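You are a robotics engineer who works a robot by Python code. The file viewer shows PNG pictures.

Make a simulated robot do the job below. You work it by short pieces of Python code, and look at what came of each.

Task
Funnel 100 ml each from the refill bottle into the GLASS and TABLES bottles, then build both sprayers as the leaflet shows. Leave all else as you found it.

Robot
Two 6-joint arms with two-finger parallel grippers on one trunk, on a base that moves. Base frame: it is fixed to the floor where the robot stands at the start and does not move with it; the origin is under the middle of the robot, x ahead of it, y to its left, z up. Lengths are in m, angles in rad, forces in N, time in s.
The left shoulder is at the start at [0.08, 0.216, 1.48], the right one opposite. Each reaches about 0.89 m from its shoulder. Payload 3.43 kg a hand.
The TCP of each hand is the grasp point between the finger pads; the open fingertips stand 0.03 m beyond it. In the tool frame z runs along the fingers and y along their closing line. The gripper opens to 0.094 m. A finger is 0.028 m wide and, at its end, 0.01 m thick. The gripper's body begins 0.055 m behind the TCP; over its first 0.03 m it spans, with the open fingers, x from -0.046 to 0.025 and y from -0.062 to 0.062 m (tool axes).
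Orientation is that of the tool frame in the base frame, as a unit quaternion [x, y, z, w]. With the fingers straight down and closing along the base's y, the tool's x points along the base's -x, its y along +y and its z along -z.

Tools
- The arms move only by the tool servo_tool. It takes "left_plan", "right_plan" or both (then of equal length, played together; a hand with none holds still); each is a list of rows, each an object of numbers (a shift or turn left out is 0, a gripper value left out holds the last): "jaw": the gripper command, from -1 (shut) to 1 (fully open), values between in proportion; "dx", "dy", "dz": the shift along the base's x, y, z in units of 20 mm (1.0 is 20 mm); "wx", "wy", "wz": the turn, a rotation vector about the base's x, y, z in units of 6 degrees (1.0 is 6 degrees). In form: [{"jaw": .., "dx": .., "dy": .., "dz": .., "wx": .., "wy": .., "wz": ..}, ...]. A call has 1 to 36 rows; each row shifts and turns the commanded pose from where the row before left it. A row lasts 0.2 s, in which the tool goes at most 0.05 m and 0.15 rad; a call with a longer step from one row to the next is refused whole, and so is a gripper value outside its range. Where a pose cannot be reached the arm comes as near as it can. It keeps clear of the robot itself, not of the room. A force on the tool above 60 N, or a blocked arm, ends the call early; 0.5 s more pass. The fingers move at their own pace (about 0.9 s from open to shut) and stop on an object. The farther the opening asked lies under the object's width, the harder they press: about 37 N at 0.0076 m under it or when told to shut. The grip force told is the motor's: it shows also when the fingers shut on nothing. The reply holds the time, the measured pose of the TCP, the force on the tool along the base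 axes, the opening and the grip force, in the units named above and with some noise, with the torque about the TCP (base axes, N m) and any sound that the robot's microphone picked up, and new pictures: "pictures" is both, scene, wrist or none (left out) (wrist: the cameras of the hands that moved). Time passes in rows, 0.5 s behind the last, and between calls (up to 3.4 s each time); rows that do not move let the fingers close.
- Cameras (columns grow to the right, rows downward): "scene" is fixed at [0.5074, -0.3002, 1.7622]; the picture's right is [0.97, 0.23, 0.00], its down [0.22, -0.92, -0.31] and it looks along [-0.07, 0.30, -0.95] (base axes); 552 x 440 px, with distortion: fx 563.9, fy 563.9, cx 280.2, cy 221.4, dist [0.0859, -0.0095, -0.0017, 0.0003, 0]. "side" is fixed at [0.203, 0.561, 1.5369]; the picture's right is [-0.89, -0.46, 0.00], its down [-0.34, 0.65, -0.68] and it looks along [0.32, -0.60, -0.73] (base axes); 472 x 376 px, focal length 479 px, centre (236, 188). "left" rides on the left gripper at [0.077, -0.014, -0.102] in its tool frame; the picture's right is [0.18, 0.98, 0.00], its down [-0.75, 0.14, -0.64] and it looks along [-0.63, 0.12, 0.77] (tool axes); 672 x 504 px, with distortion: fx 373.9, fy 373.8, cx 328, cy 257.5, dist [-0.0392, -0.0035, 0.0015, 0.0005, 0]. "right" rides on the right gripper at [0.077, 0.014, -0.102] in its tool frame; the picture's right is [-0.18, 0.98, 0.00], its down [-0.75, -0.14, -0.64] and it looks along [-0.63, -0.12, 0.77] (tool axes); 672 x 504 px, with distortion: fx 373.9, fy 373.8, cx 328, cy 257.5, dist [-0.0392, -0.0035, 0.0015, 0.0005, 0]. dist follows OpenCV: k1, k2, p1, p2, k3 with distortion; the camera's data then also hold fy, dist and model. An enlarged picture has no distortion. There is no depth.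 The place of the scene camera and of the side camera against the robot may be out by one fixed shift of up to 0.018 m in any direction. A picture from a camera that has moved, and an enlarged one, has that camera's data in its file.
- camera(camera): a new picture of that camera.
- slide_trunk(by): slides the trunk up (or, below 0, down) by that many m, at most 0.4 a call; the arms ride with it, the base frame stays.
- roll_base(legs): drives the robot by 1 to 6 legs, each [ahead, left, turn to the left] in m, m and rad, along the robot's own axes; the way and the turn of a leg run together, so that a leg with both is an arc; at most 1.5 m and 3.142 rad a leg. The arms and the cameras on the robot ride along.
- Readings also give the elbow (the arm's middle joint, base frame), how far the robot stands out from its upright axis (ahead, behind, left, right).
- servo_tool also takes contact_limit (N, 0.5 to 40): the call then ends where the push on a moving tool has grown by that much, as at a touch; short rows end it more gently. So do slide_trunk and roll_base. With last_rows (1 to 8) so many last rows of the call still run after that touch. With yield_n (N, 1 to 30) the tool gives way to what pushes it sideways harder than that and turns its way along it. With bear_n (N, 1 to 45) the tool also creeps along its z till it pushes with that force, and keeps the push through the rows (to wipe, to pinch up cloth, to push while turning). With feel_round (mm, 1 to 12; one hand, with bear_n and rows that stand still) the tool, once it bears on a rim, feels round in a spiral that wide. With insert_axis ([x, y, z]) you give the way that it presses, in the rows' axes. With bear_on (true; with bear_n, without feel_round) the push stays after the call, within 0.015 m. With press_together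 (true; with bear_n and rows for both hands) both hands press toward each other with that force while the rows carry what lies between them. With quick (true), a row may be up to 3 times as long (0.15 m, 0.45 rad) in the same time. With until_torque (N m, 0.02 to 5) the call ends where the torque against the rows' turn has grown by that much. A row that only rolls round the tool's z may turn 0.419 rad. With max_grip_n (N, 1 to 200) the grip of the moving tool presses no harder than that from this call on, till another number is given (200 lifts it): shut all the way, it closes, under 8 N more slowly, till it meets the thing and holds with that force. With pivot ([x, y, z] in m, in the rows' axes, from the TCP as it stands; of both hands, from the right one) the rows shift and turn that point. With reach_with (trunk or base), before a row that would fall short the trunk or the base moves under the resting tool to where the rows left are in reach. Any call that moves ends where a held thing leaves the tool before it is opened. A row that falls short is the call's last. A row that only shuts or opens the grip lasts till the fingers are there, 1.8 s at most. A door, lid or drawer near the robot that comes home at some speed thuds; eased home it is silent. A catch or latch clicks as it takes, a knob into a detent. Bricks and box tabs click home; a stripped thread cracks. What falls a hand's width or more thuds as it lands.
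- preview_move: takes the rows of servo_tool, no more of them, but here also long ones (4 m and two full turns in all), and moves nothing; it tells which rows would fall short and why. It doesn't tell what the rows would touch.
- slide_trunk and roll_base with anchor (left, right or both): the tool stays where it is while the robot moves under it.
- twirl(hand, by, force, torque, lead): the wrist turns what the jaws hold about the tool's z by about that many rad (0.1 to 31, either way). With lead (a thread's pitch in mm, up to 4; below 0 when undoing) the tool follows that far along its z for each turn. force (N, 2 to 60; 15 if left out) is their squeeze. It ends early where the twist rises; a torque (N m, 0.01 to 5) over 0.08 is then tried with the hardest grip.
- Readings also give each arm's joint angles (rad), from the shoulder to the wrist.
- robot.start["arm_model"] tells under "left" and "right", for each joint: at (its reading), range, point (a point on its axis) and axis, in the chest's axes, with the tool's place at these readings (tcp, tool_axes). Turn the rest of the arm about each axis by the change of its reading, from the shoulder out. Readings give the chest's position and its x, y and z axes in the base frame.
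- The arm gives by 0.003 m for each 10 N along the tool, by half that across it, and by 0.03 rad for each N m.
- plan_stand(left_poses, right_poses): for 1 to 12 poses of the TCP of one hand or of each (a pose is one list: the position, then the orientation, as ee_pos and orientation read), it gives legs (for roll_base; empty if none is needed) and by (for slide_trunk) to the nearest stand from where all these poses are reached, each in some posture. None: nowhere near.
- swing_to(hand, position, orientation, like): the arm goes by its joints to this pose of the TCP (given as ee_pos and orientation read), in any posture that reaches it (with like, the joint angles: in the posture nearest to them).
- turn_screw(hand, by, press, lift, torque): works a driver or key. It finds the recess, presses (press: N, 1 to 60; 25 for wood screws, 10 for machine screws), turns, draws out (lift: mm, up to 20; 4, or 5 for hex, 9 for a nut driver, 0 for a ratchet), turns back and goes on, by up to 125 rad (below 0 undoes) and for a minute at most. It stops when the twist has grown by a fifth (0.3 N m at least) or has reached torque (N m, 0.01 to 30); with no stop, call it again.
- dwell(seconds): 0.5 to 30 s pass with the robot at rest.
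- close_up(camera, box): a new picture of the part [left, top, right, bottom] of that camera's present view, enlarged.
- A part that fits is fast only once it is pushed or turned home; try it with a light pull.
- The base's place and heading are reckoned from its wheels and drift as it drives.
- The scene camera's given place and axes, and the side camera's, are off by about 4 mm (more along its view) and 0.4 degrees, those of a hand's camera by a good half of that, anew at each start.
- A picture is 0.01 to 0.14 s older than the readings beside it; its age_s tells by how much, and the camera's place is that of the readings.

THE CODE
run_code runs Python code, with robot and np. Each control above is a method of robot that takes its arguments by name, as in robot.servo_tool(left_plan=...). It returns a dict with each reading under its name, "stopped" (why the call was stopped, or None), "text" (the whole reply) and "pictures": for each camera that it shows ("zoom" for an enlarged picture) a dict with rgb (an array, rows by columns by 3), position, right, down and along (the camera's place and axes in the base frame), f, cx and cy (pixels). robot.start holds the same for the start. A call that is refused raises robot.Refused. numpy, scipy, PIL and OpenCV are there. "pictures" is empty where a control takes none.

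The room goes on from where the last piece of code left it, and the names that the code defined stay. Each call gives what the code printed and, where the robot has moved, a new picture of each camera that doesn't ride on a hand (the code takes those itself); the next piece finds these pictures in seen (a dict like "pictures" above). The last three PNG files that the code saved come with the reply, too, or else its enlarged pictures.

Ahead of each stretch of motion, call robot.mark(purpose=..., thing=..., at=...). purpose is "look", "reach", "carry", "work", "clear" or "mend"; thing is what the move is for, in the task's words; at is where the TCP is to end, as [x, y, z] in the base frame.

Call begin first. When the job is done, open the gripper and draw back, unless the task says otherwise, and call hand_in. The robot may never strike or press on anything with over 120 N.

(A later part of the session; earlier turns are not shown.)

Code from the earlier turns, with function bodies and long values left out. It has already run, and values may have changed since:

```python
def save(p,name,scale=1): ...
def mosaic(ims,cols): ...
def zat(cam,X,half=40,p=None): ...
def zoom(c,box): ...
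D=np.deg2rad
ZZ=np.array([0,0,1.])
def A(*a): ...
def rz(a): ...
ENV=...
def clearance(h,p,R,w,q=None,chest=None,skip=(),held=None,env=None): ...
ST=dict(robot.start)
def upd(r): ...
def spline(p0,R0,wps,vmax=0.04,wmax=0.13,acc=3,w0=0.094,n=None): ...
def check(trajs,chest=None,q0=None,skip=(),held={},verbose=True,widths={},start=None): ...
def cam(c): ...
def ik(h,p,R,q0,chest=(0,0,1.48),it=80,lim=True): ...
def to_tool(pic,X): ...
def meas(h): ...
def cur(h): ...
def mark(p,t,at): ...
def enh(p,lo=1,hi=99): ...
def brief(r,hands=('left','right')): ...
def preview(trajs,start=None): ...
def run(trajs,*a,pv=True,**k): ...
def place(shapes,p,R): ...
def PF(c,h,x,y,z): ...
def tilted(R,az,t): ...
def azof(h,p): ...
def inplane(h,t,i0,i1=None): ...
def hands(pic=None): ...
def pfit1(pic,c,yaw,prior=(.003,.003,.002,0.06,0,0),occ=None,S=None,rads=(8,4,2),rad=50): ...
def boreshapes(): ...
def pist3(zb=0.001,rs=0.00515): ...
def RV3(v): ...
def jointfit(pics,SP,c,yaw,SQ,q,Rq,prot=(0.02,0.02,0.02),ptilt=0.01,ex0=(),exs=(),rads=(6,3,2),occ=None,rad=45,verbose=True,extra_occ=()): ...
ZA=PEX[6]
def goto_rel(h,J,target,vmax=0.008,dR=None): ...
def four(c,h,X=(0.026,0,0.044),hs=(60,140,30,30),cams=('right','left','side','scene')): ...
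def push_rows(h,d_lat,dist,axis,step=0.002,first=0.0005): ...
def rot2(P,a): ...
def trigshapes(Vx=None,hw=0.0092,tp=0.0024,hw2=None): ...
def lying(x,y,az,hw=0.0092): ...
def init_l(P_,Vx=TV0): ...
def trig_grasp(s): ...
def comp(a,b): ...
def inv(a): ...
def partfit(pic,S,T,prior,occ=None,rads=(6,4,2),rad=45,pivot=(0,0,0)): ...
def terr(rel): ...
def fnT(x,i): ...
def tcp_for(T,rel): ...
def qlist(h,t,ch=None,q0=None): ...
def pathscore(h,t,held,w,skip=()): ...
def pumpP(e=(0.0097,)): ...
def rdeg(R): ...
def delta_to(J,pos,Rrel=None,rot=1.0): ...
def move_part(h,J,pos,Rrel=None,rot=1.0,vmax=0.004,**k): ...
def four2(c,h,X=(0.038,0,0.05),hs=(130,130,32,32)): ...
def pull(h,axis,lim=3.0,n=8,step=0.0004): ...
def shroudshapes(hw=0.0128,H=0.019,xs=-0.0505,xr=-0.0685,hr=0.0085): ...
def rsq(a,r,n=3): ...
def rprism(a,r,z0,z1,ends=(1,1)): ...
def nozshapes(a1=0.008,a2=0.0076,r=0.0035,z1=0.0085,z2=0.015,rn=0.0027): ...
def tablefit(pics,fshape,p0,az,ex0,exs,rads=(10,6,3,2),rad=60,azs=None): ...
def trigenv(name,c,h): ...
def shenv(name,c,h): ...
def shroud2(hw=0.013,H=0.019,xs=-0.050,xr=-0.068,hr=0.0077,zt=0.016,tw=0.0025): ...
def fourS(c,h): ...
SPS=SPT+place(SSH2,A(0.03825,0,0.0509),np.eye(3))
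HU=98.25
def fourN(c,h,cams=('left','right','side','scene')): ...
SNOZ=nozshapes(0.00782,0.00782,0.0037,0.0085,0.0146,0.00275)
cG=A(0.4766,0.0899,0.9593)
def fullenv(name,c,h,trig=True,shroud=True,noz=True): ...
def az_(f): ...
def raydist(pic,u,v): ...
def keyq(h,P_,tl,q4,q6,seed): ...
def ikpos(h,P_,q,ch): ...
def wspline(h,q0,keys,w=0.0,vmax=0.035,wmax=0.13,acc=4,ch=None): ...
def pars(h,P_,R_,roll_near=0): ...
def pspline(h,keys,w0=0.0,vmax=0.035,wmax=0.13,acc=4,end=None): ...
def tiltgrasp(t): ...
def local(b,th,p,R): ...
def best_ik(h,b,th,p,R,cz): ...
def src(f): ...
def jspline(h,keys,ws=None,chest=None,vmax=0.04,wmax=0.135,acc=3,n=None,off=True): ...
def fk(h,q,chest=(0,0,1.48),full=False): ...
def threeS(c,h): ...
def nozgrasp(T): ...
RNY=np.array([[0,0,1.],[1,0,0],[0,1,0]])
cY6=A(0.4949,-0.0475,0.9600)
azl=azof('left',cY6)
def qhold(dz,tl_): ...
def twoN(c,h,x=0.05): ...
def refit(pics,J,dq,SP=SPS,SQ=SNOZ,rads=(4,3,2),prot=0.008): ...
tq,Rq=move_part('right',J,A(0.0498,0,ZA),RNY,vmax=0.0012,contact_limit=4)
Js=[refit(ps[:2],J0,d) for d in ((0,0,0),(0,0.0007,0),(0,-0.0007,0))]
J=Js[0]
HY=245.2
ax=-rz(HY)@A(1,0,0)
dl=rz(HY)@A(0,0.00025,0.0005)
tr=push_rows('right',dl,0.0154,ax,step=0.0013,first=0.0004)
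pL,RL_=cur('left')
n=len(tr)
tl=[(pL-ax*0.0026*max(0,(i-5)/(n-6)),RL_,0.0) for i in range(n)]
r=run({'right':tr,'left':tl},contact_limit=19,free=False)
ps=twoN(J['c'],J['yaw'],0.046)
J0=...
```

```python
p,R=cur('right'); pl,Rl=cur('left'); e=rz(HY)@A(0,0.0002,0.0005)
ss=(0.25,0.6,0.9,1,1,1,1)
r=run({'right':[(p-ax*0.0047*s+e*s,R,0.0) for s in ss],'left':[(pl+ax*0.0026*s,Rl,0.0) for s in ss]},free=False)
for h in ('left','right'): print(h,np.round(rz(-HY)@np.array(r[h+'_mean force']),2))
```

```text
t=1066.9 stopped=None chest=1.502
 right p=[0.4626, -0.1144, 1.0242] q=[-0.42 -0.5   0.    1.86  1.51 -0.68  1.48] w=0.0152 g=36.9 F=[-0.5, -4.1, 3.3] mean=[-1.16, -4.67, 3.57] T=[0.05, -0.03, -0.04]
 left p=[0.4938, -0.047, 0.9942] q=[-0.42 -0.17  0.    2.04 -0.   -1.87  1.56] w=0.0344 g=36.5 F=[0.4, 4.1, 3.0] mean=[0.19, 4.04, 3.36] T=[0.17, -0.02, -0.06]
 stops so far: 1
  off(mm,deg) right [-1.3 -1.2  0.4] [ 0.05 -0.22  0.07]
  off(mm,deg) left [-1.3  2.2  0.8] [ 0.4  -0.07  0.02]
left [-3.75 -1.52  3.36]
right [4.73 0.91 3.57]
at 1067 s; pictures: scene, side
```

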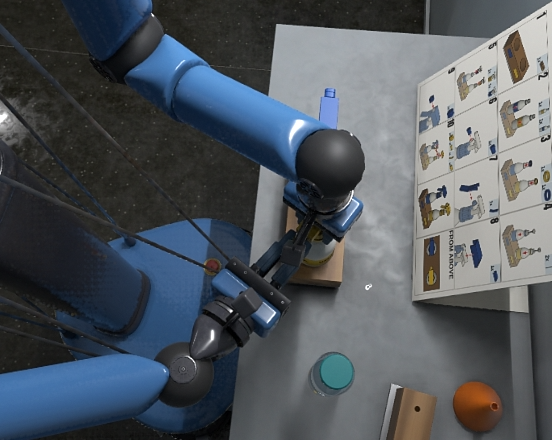

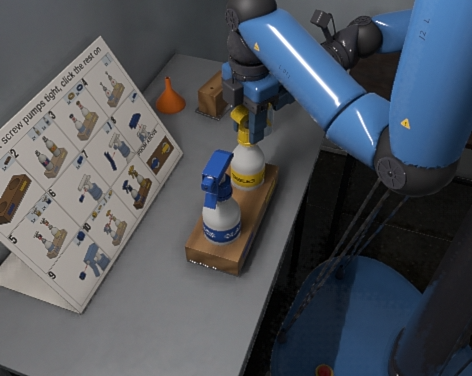

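```python
p,R=cur('right'); e=rz(HY)@A(0,0.0001,0.0004)
ss=(0.2,0.45,0.7,0.88,1,1,1,1,1)
r=run({'right':[(p-ax*0.0047*s+e*s,R,0.0) for s in ss]},free=False)
print(np.round(rz(-HY)@np.array(r['right_mean force']),2), np.round(rz(-HY)@np.array(r['left_force']),2))
ps=twoN(J0['c'],J0['yaw'],0.046)
J1=jointfit(ps[:2],SPS,J0['c'],J0['yaw'],SNOZ,J0['q'],J0['Rq'],prot=(0.01,0.01,0.01),rad=45,ptilt=0.03)
save(mosaic(J1['views'],2),'a.png',1.3)
```

```text
t=1072.5 stopped=None chest=1.504
 right p=[0.4622, -0.1166, 1.0238] q=[-0.42 -0.51  0.    1.86  1.51 -0.7   1.48] w=0.0152 g=37.0 F=[3.3, 4.9, -0.8] mean=[3.11, 4.77, -0.03] T=[0.0, -0.02, -0.01]
 stops so far: 1
  off(mm,deg) right [ 0.2  0.9 -0.4] [-0.21 -0.09  0.12]
[-5.63  0.82 -0.03] [ 4.32 -0.76  3.2 ]
first rel [-0.6  0.4 -0.4] [np.float64(0.5), np.float64(0.5)] pic shifts [[-0.5, -1.8, -1.0], [1.2, -1.3, -1.1]]
mfit median px 0.50 n 360
pump [ 0.4938 -0.0486  0.9605] 245.51 up [0.0089 0.0097 0.9999] | part in pump frame mm [40.74 -0.28 59.53] extras []
at 1074 s; pictures: scene, side, a.png
```

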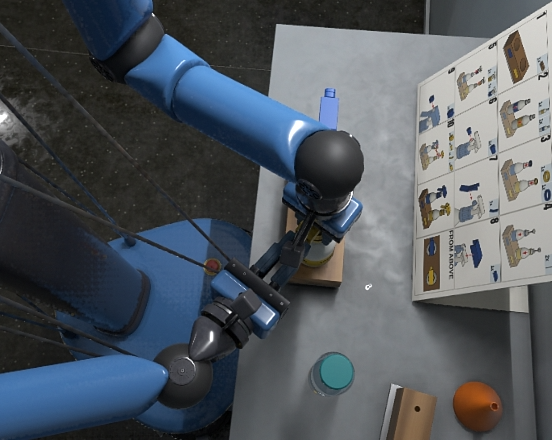

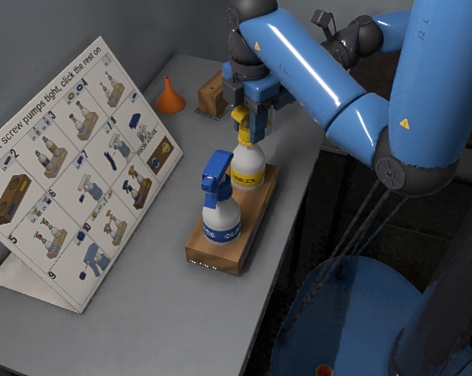

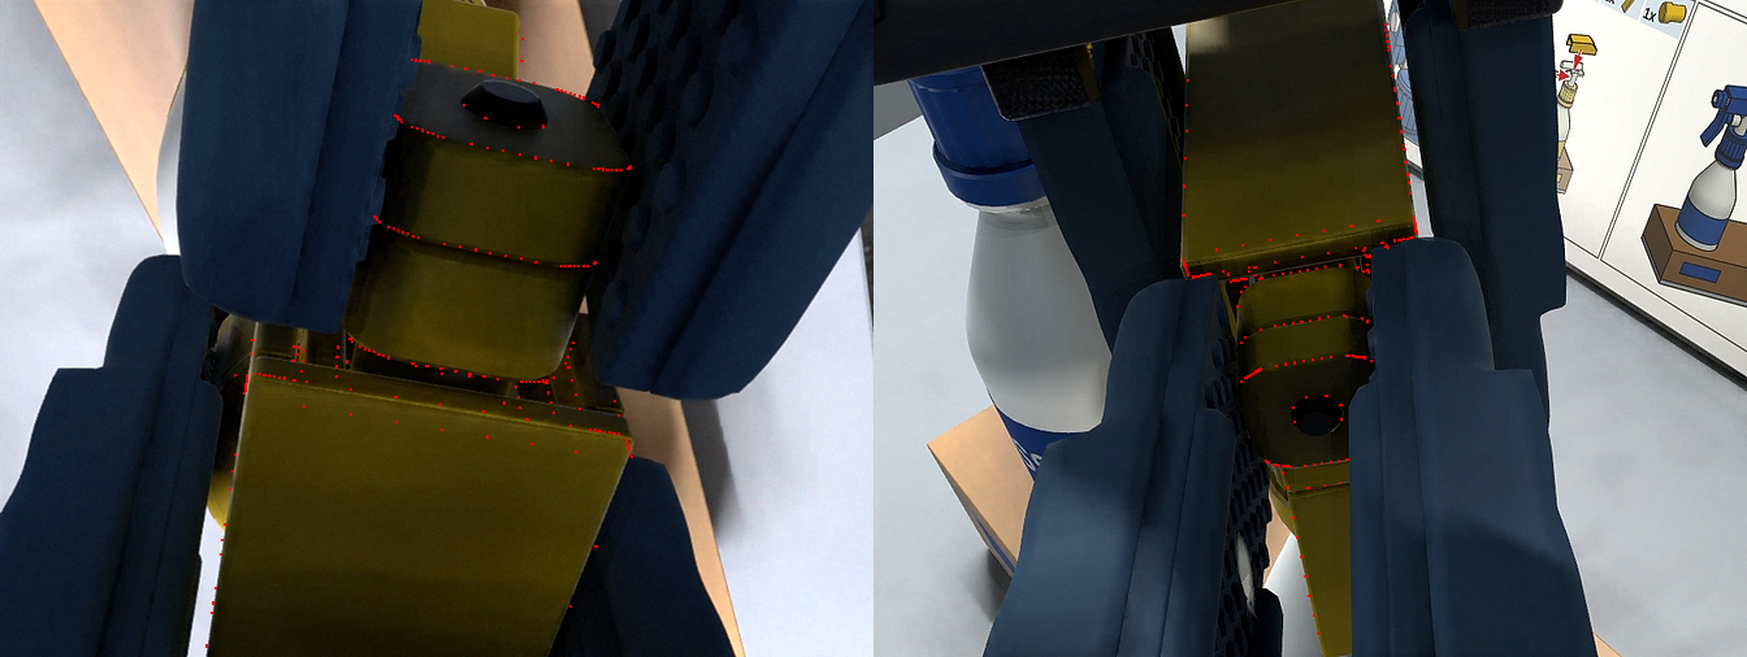

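```python
p,R=cur('right'); p1=p+ax*0.0024; hd=rz(HY)@A(1,0,0)
fullenv('ypump',cY6,HY)
PR=p1+hd*0.085+A(-0.005,0,0.03)
t=[(p+ax*0.0012,R,0.0),(p1,R,0.0),(p1,R,0.032)]+spline(p1,R,[(p1+hd*0.025+ZZ*0.003,R,0.034),(PR,R,0.07)],w0=0.032,acc=3,vmax=0.025)
check({'right':t[3:]}); print(preview({'right':t}))
mark('clear','yellow nozzle',PR)
r=run({'right':t})
zl=zat('left',PF(cY6,HY,0.025,0,0.05),200); zr=zat('right',PF(cY6,HY,0.02,0,0.04),90)
SPN=SPS+place(SNOZ,A(0.040,0,ZA),RNY)
fl=pfit1(zl,cY6,HY,S=SPN,prior=(.003,.003,.001,0.04,0.01,0.01)); fr=pfit1(zr,cY6,HY,S=SPN,prior=(.003,.003,.001,0.04,0.01,0.01))
print('left',np.round(fl[0],4),round(fl[1],2),'in tool',np.round(to_tool(zl,fl[0]+ZZ*0.012)*1000,1),'right',np.round(fr[0],4),round(fr[1],2))
print(meas('left')[0],ST['left_force'])
save(mosaic([fl[2]['rgb'],fr[2]['rgb']],2),'a.png',1.4)
```

```text
rows 6 {'right': {'err': 0.0, 'dq': 0.14, 'marg': 0.48, 'err_i': 5, 'dq_i': 3, 'j': (1, 5)}} armarm (0.0282, 'leftbody', 'rightfinger', 0)
  near: [('r', 'ypumpn', 0.0084, 'finger', 0), ('r', 'ypump2', 0.0107, 'finger', 0), ('r', 'ypumps', 0.0129, 'finger', 0), ('r', 'ypumpt', 0.0154, 'finger', 0), ('r', 'rcap', 0.0815, 'finger', 4), ('r', 'refill', 0.0906, 'finger', 4)]
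  q: {'right': array([ 0.12, -0.67,  0.  ,  2.03,  1.43, -1.21,  1.43])}
every row is in reach
t=1079.9 stopped=None chest=1.504
 right p=[0.4196, -0.1924, 1.0526] q=[ 0.11 -0.68  0.    2.04  1.43 -1.2   1.42] w=0.0705 g=0.0 F=[-0.2, -0.6, 0.1] T=[0.04, 0.0, 0.0]
 stops so far: 1
  off(mm,deg) right [-2.7  0.1 -1.6] [-0.28 -0.13  0.19]
Traceback (most recent call last):
  File "code193", line 9, in pfit1
    S=S or pumpshapes(); occ=hands(pic) if occ is None else occ
                             ~~~~~^^^^^
  File "code193", line 6, in hands
    o+=handshapes(p,R,ST[h+'_width'])
       ~~~~~~~~~~^^^^^^^^^^^^^^^^^^^^
  File "code116", line 50, in handshapes
    a,b=sorted((sg*w/2,sg*(w/2+0.0105))); S_.append(BXS(-.0145,.0145,a,b,0.0,0.0305,False))
                                                    ~~~^^^^^^^^^^^^^^^^^^^^^^^^^^^^^^^^^^^
  File "code116", line 9, in BXS
    def BXS(x0,x1,y0,y1,z0,z1,edges=True): return PR([(x0,z0),(x1,z0),(x1,z1),(x0,z1)],y0,y1,edges)
                                                  ~~^^^^^^^^^^^^^^^^^^^^^^^^^^^^^^^^^^^^^^^^^^^^^^^
TypeError: 'numpy.ndarray' object is not callable
at 1081 s; pictures: scene, side, 1597_zoom.png, 1599_zoom.png
```

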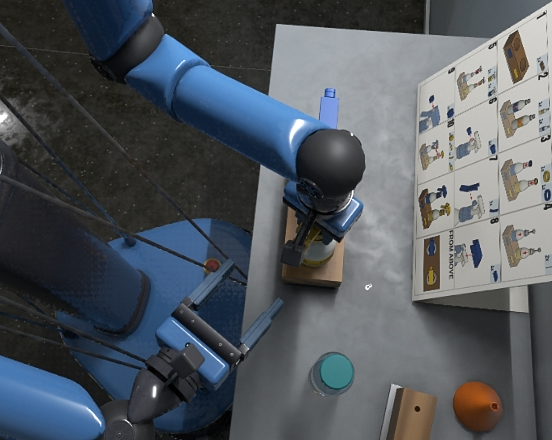

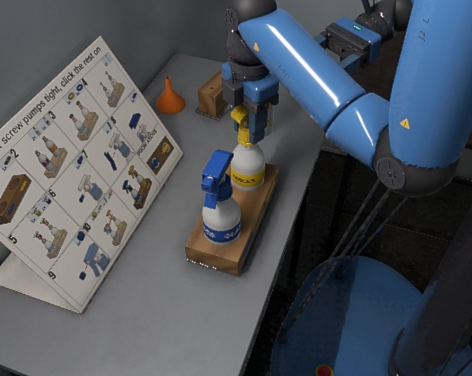

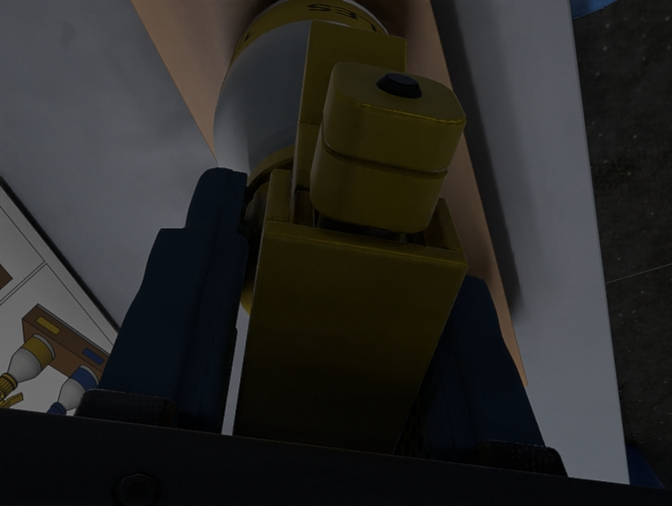

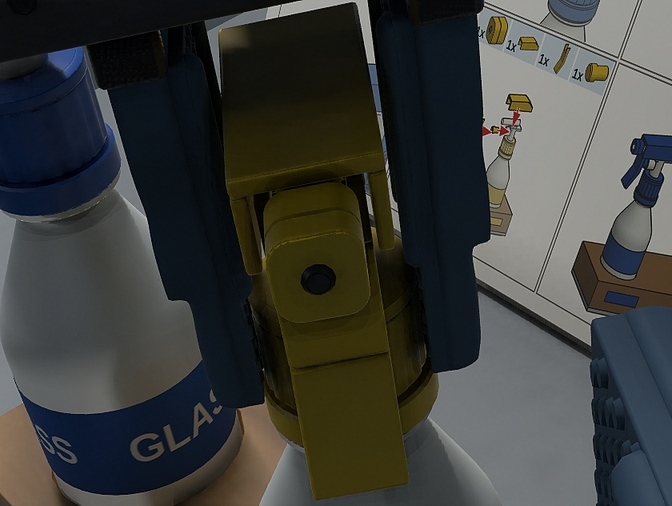

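```python
import linecache
PRR=PR
L=linecache.getlines('code116'); i0=[i for i,l in enumerate(L) if l.startswith('def PR(')][0]; i1=[i for i,l in enumerate(L) if l.startswith('def BXS(')][0]
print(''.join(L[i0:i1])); exec(''.join(L[i0:i1]),globals())
fl=pfit1(zl,cY6,HY,S=SPN,prior=(.003,.003,.001,0.04,0.01,0.01)); fr=pfit1(zr,cY6,HY,S=SPN,prior=(.003,.003,.001,0.04,0.01,0.01))
print('left',np.round(fl[0],4),round(fl[1],2),'in tool',np.round(to_tool(zl,fl[0]+ZZ*0.012)*1000,1),'right',np.round(fr[0],4),round(fr[1],2))
print(meas('left')[0],ST['left_force'])
save(mosaic([fl[2]['rgb'],fr[2]['rgb']],2),'a.png',1.4)
z=zoom('scene',[400,170,530,305]); save(np.ascontiguousarray(np.rot90(z['rgb'])),'b.png',2)
```

```text
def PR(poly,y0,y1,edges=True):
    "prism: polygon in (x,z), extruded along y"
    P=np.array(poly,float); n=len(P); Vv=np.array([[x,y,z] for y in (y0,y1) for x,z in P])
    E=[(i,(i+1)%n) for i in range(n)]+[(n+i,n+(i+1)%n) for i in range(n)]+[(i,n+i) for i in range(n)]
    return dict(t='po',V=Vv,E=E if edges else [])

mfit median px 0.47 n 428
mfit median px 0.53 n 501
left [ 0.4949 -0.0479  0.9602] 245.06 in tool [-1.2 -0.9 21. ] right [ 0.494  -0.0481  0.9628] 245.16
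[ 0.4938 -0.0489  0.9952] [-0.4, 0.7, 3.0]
at 1084 s; pictures: a.png, b.png
```

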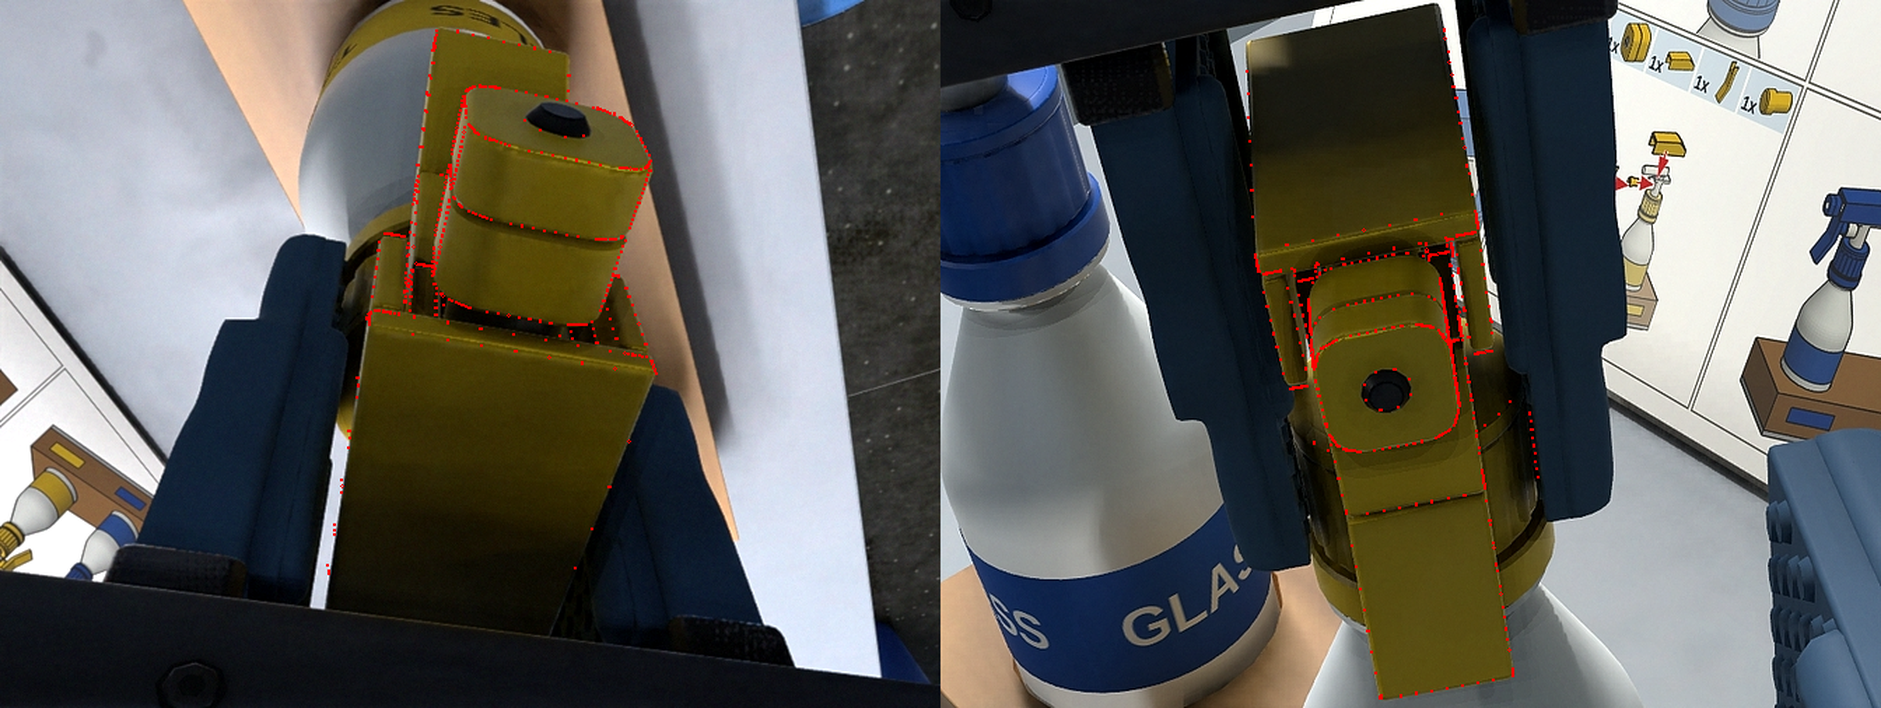

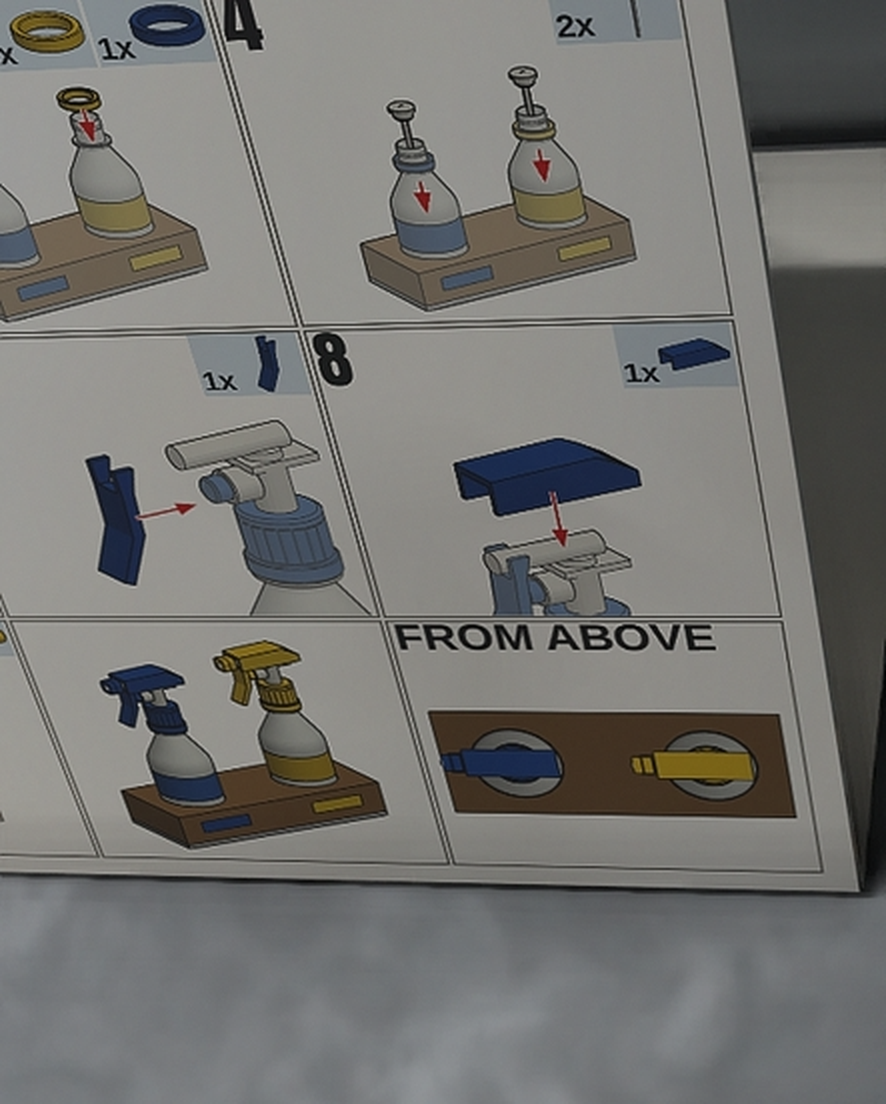

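```python
p,R=cur('left'); piv=p+R@A(-0.001,-0.0005,0); turn=HU-245.15
n=23; k=np.arange(n)+0.5; v=np.minimum(1,np.minimum(k,n-k)/4+0.125); s=np.cumsum(v)/v.sum()
t1=[(piv+rz(turn*x)@(p-piv)+ZZ*0.0005*min(1,4*x),rz(turn*x)@R,0.0) for x in s]
print(np.diff(s).max()*D(abs(turn)))
heldH=np.array([R.T@(PF(cY6,245.15,x,y,z)-p) for x in (-0.03,0.056) for y in (-0.013,0.013) for z in (0.005,0.07)])
check({'left':t1},skip=[k for k in ENV if k.startswith(('ypump','T'))],widths={'left':0.035},held={'left':heldH})
mark('work','TABLES sprayer',t1[-1][0])
r=run({'left':t1},free=False)
zl=zat('left',PF(cY6,HU,0.025,0,0.05),200); zr=zat('right',PF(cY6,HU,0.0,0,0.02),120)
fl=pfit1(zl,cY6,HU,S=SPN,prior=(.003,.003,.001,0.04,0.01,0.01))
print('left',np.round(fl[0],4),round(fl[1],2))
save(mosaic([fl[2]['rgb'],enh(zr)['rgb']],2),'a.png',1.4)
```

```text
0.1281944335589836
rows 23 {'left': {'err': 0.0, 'dq': 0.13, 'marg': 0.14, 'err_i': 22, 'dq_i': 3, 'j': (5, 22)}} armarm (0.0309, 'leftcam', 'rightfinger', 1)
  near: [('l', 'bpumps', 0.0523, 'body', 12), ('l', 'bpump2', 0.0614, 'cam', 21), ('l', 'Gfl', 0.0637, 'held', 19), ('l', 'bpump', 0.0645, 'held', 19), ('l', 'bpump3', 0.0652, 'held', 20), ('l', 'Gsh', 0.0874, 'held', 0)]
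  q: {'left': array([-0.41, -0.16,  0.  ,  2.03,  0.  , -1.87, -1.01])}
t=1089.1 stopped=None chest=1.504
 left p=[0.4952, -0.0465, 0.9934] q=[-0.41 -0.17  0.    2.04 -0.   -1.87 -1.01] w=0.0347 g=37.0 F=[-0.2, 1.2, 2.9] T=[0.01, 0.06, 0.04]
 stops so far: 1
  off(mm,deg) left [-1.1  0.9 -0.5] [ 0.28 -0.15 -0.15]
mfit median px 0.43 n 433
left [ 0.4936 -0.0483  0.9604] 97.65
at 1090 s; pictures: scene, side, a.png
```

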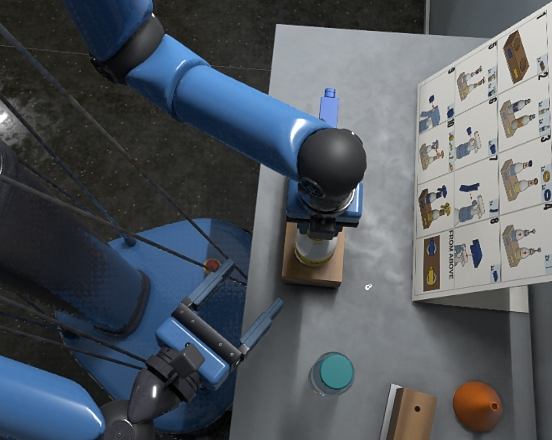

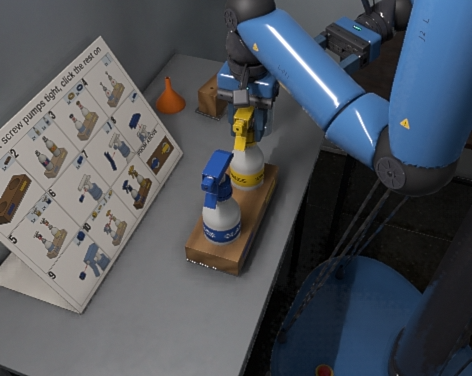

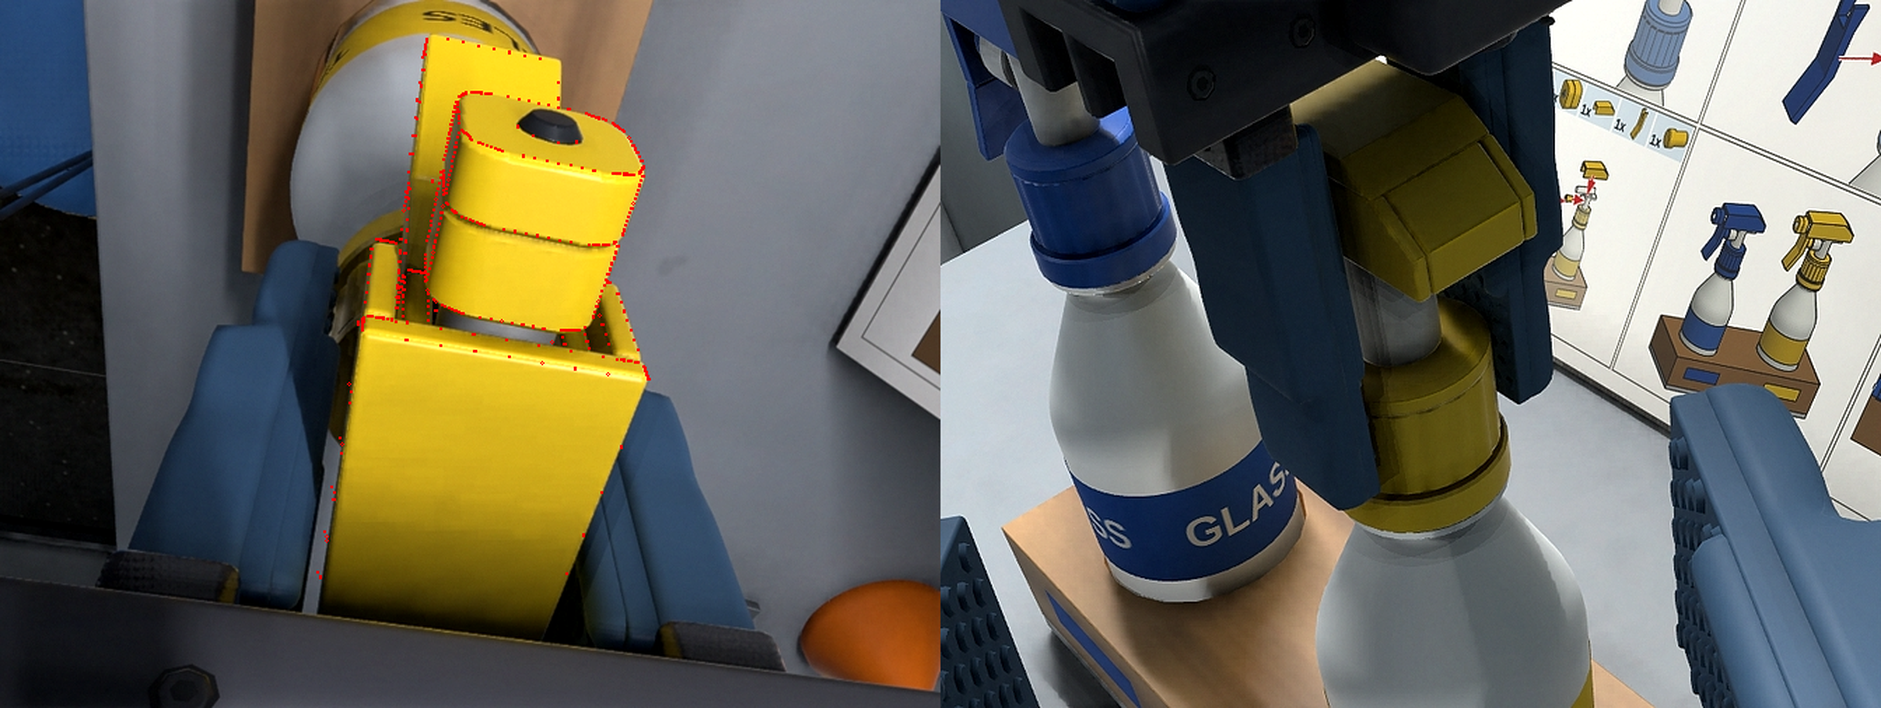

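```python
cY7=A(0.4943,-0.048,0.960); fullenv('ypump',cY7,98.0); CH=np.array(ST['chest position'])
p,R=cur('left'); tip=p+R[:,2]*0.03
def qup(dz,tl_):
    Rr_=tilted(R,azl,tl_); return ik('left',tip+ZZ*dz-0.03*Rr_[:,2],Rr_,ST['left_joint angles'],CH)[0]
kl=[qup(0,0),qup(0.022,2),qup(0.055,8),qup(0.095,16),A(-0.1,-0.22,0,2.42,0,-1.72,-1.0),A(0.55,-0.12,0,2.3,0,-1.5,-0.9),A(0.95,-0.08,0,2.28,0,-1.55,-0.8)]
tl=[(p,R,0.06)]+jspline('left',kl,ws=[0.06,0.064,0.07,0.07,0.07,0.07,0.07],acc=5,vmax=0.035)
check({'left':tl}); print(preview({'left':tl})); print(np.round(tl[-1][0],3),[np.round(t_[0]-p,3).tolist() for t_ in tl[:8]])
print(min([clearance('left',*t_,q_,CH,env={k:ENV[k] for k in ENV if k.startswith(('bpump','leaf'))})[0] for t_,q_ in zip(tl,qlist('left',tl))]))
```

```text
rows 23 {'left': {'err': 0.0, 'dq': 0.12, 'marg': 0.1, 'err_i': 22, 'dq_i': 4, 'j': (5, 2)}} armarm (0.0797, 'rightfinger', 'leftbody', 1)
  near: [('l', 'ypump', 0.01, 'finger', 0), ('l', 'Tfl', 0.0109, 'finger', 0), ('l', 'ypumps', 0.0147, 'finger', 0), ('l', 'Tneck', 0.0152, 'finger', 0), ('l', 'ypump3', 0.02, 'finger', 2), ('l', 'ypump2', 0.025, 'finger', 3), ('l', 'ypumpt', 0.0274, 'finger', 4)]
  q: {'left': array([ 0.95, -0.08,  0.  ,  2.28, -0.  , -1.55, -0.8 ])}
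every row is in reach
[0.467 0.404 1.134] [[0.0, 0.0, 0.0], [-0.001, 0.0, 0.007], [-0.001, 0.0, 0.021], [-0.002, 0.001, 0.042], [-0.006, 0.003, 0.069], [-0.0, 0.006, 0.097], [0.025, 0.028, 0.107], [0.045, 0.055, 0.115]]
(0.0565, 'bpumps', 'cam')
at 1093 s; pictures: scene, side
```

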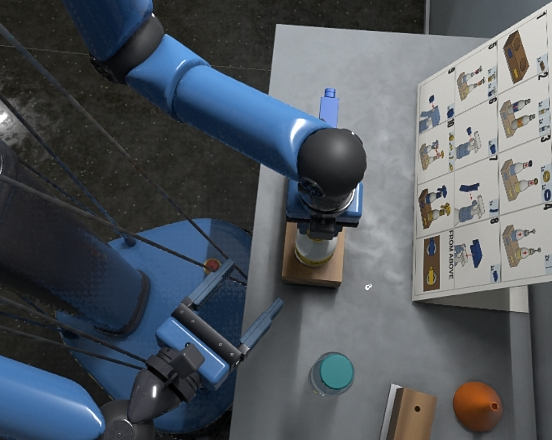

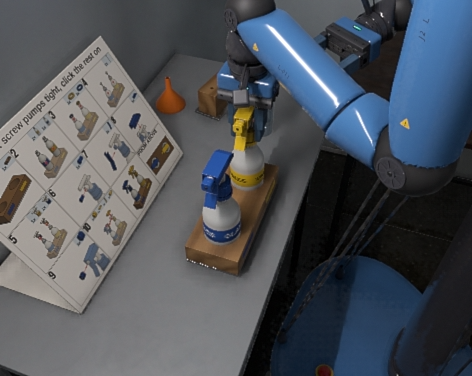

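```python
mark('clear','TABLES sprayer',tl[-1][0])
r=run({'left':tl})
zs1=zoom('scene',[215,70,415,300])
zr1=zat('right',A(0.485,0.01,0.94),200)
fY=pfit1(zat('scene',PF(cY7,98,0.01,0,0.05),45),cY7,98.0,S=SPN); fG=pfit1(zat('scene',PF(cG,98,0.01,0,0.05),45),cG,98.0,S=SPN)
print('yellow',np.round(fY[0],4),round(fY[1],2),'blue',np.round(fG[0],4),round(fG[1],2))
save(mosaic([zs1['rgb'],enh(zr1)['rgb']],2),'a.png',1.45)
save(mosaic([fY[2]['rgb'],fG[2]['rgb']],2),'b.png',1.5)
s0=robot.start['pictures']
save(mosaic([s0['scene']['rgb'],cam('scene')['rgb'],s0['side']['rgb'],cam('side')['rgb']],2),'c.png',1.6)
```

```text
t=1099.0 stopped=None chest=1.504
 left p=[0.466, 0.4051, 1.1331] q=[ 0.96 -0.08  0.    2.28  0.   -1.56 -0.81] w=0.0696 g=0.1 F=[-0.1, 0.2, 0.9] T=[0.0, -0.01, 0.03]
 stops so far: 1
  off(mm,deg) left [-1.2  1.1 -0.7] [ 0.11  0.33 -0.19]
mfit median px 0.50 n 362
mfit median px 0.50 n 347
yellow [ 0.4967 -0.0497  0.9589] 97.91 blue [0.4757 0.09   0.9591] 98.36
at 1106 s; pictures: scene, side, a.png, b.png, c.png
```

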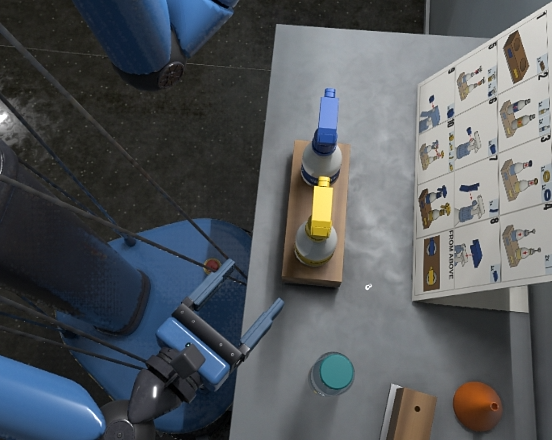

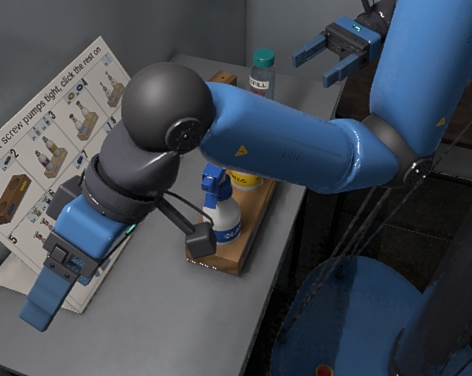

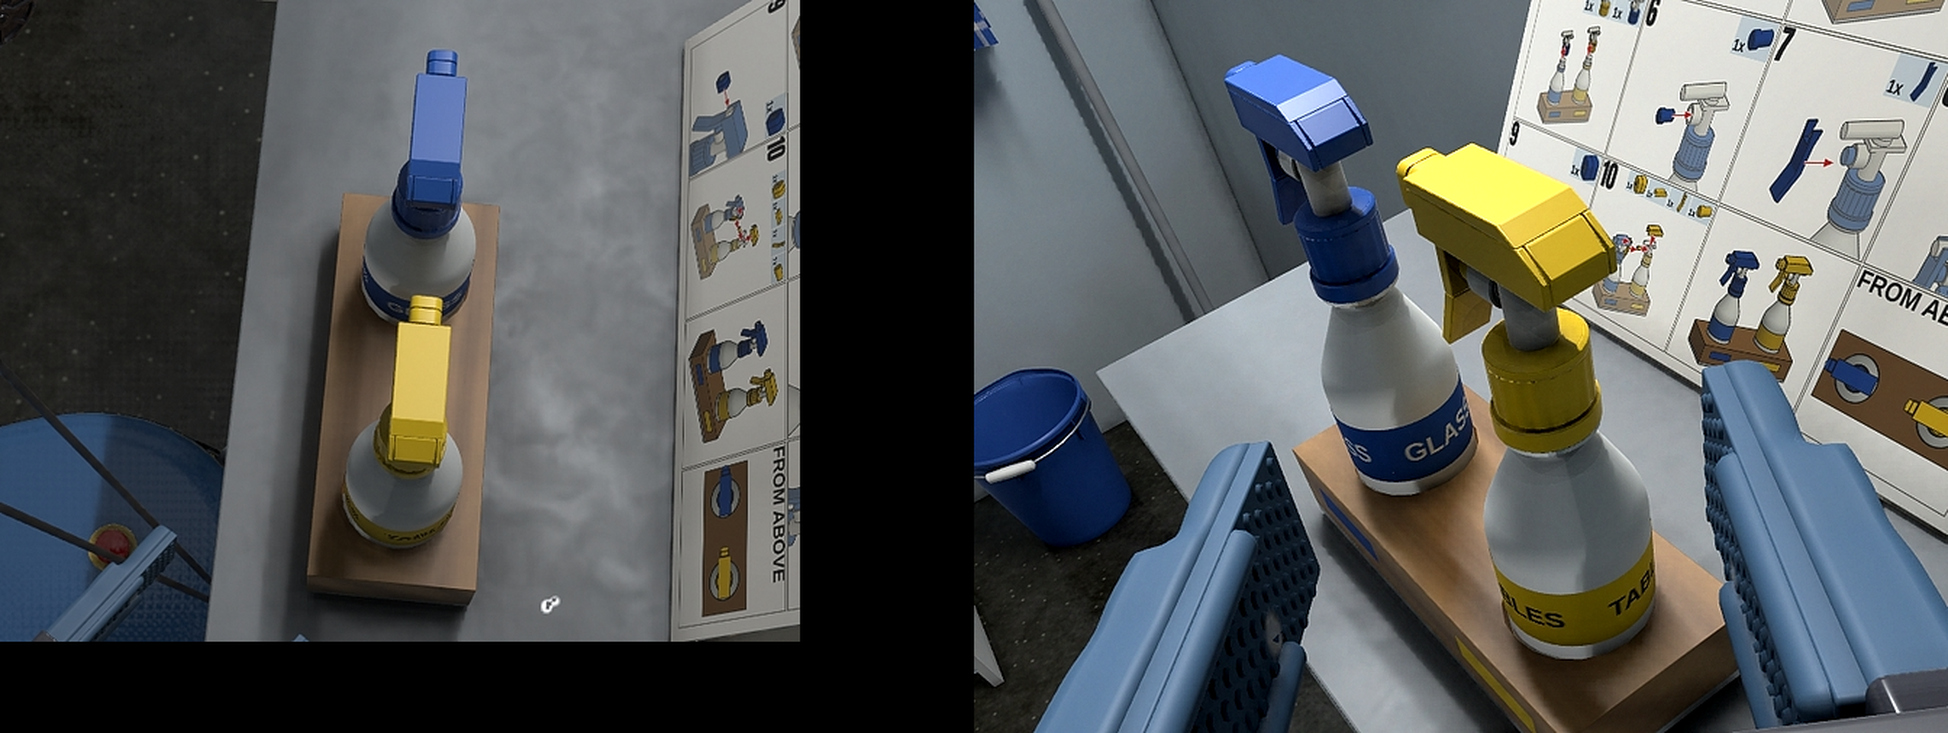

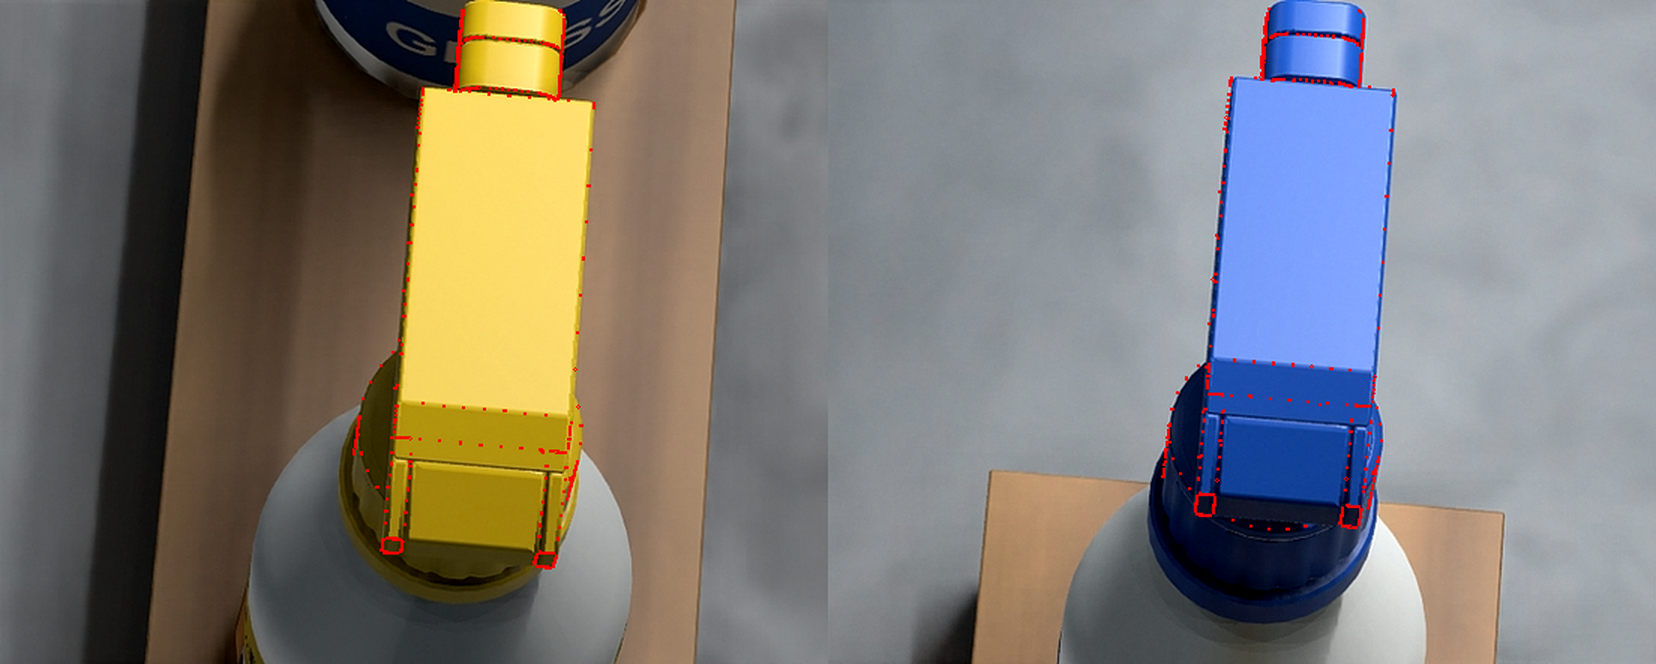

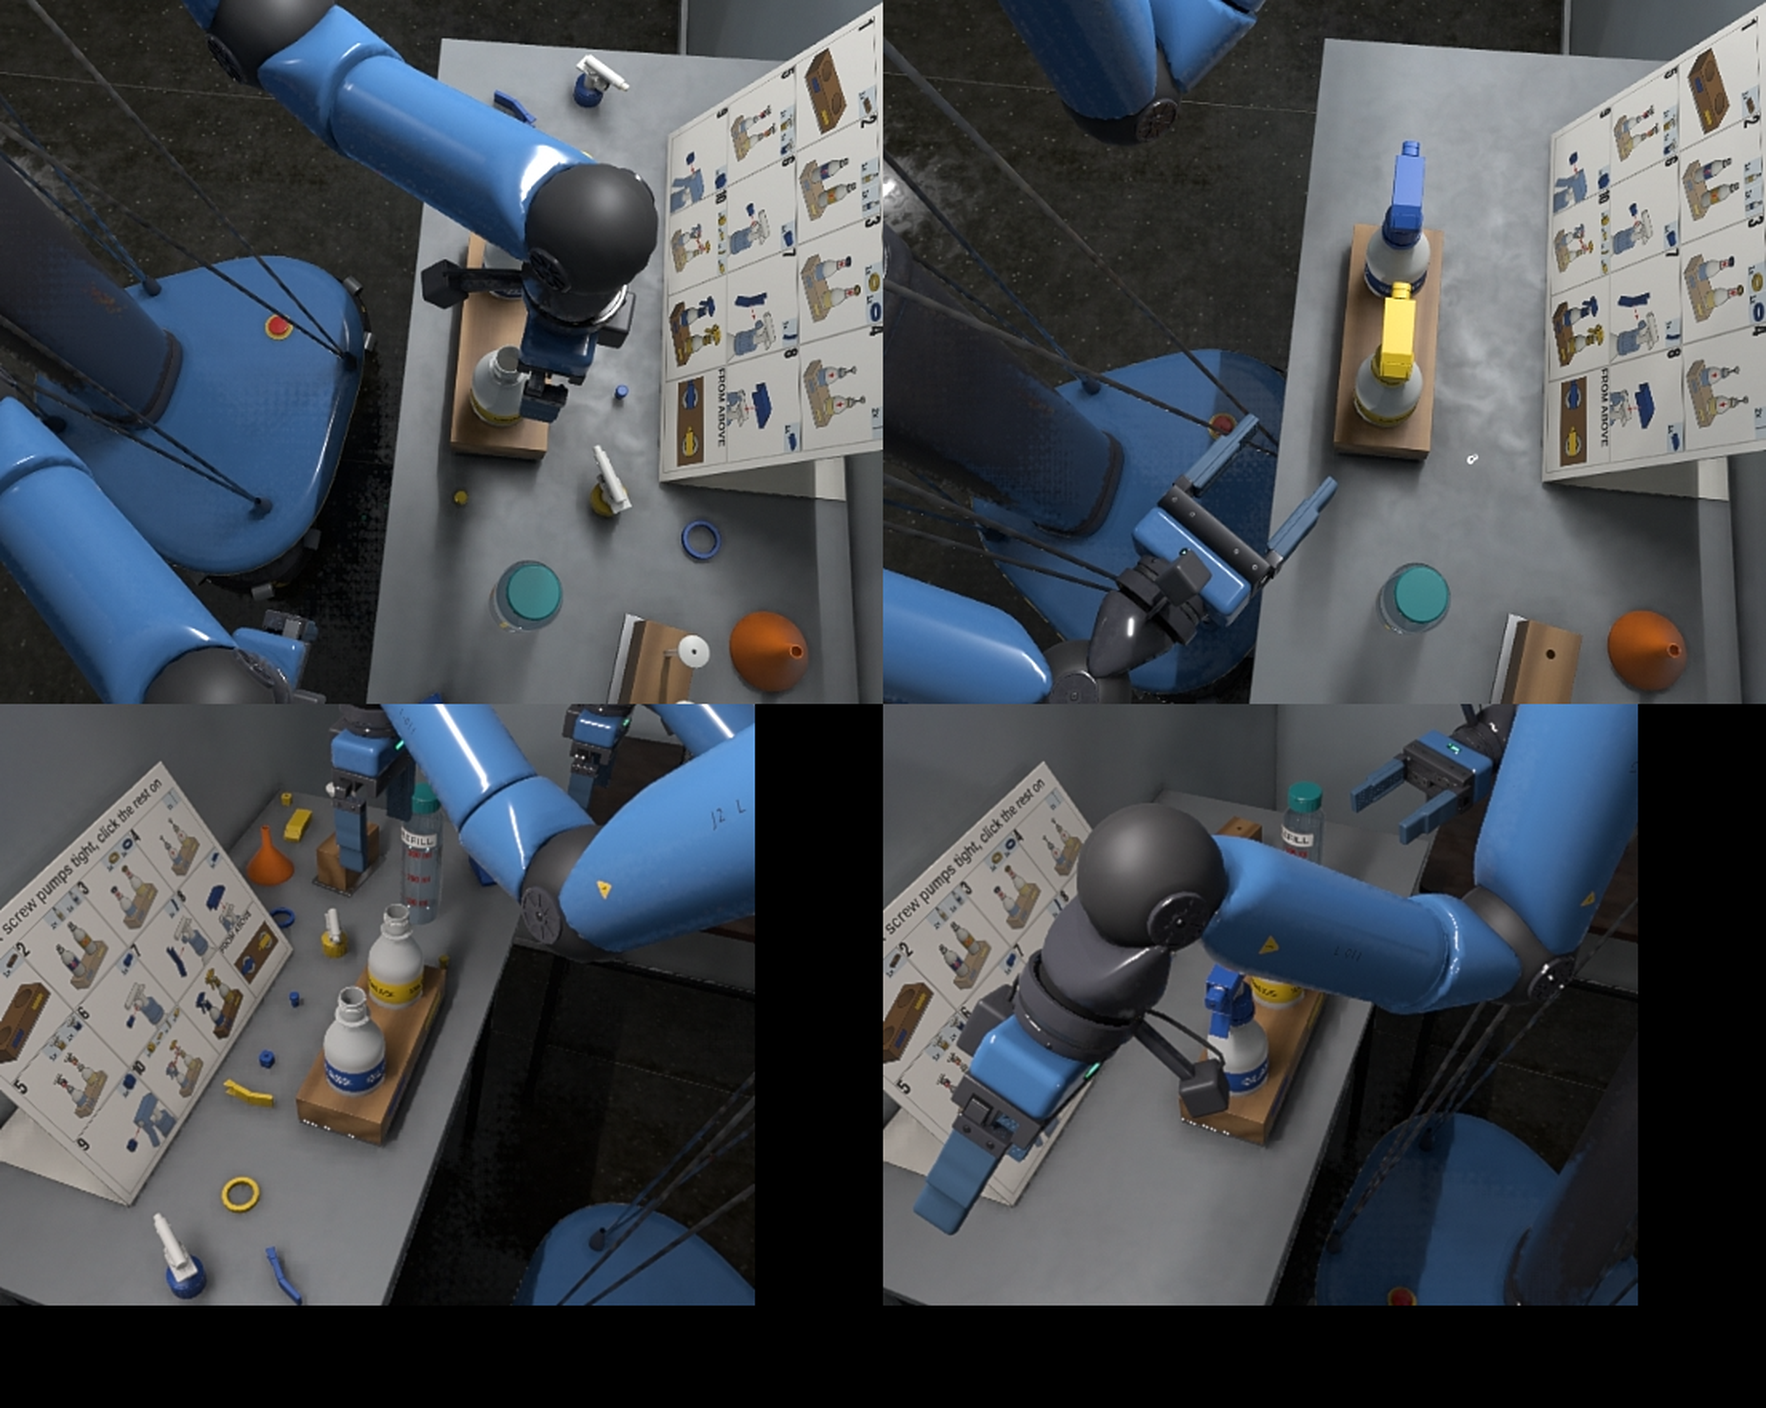

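Request:
hand_in()

```text
Handed in.
```

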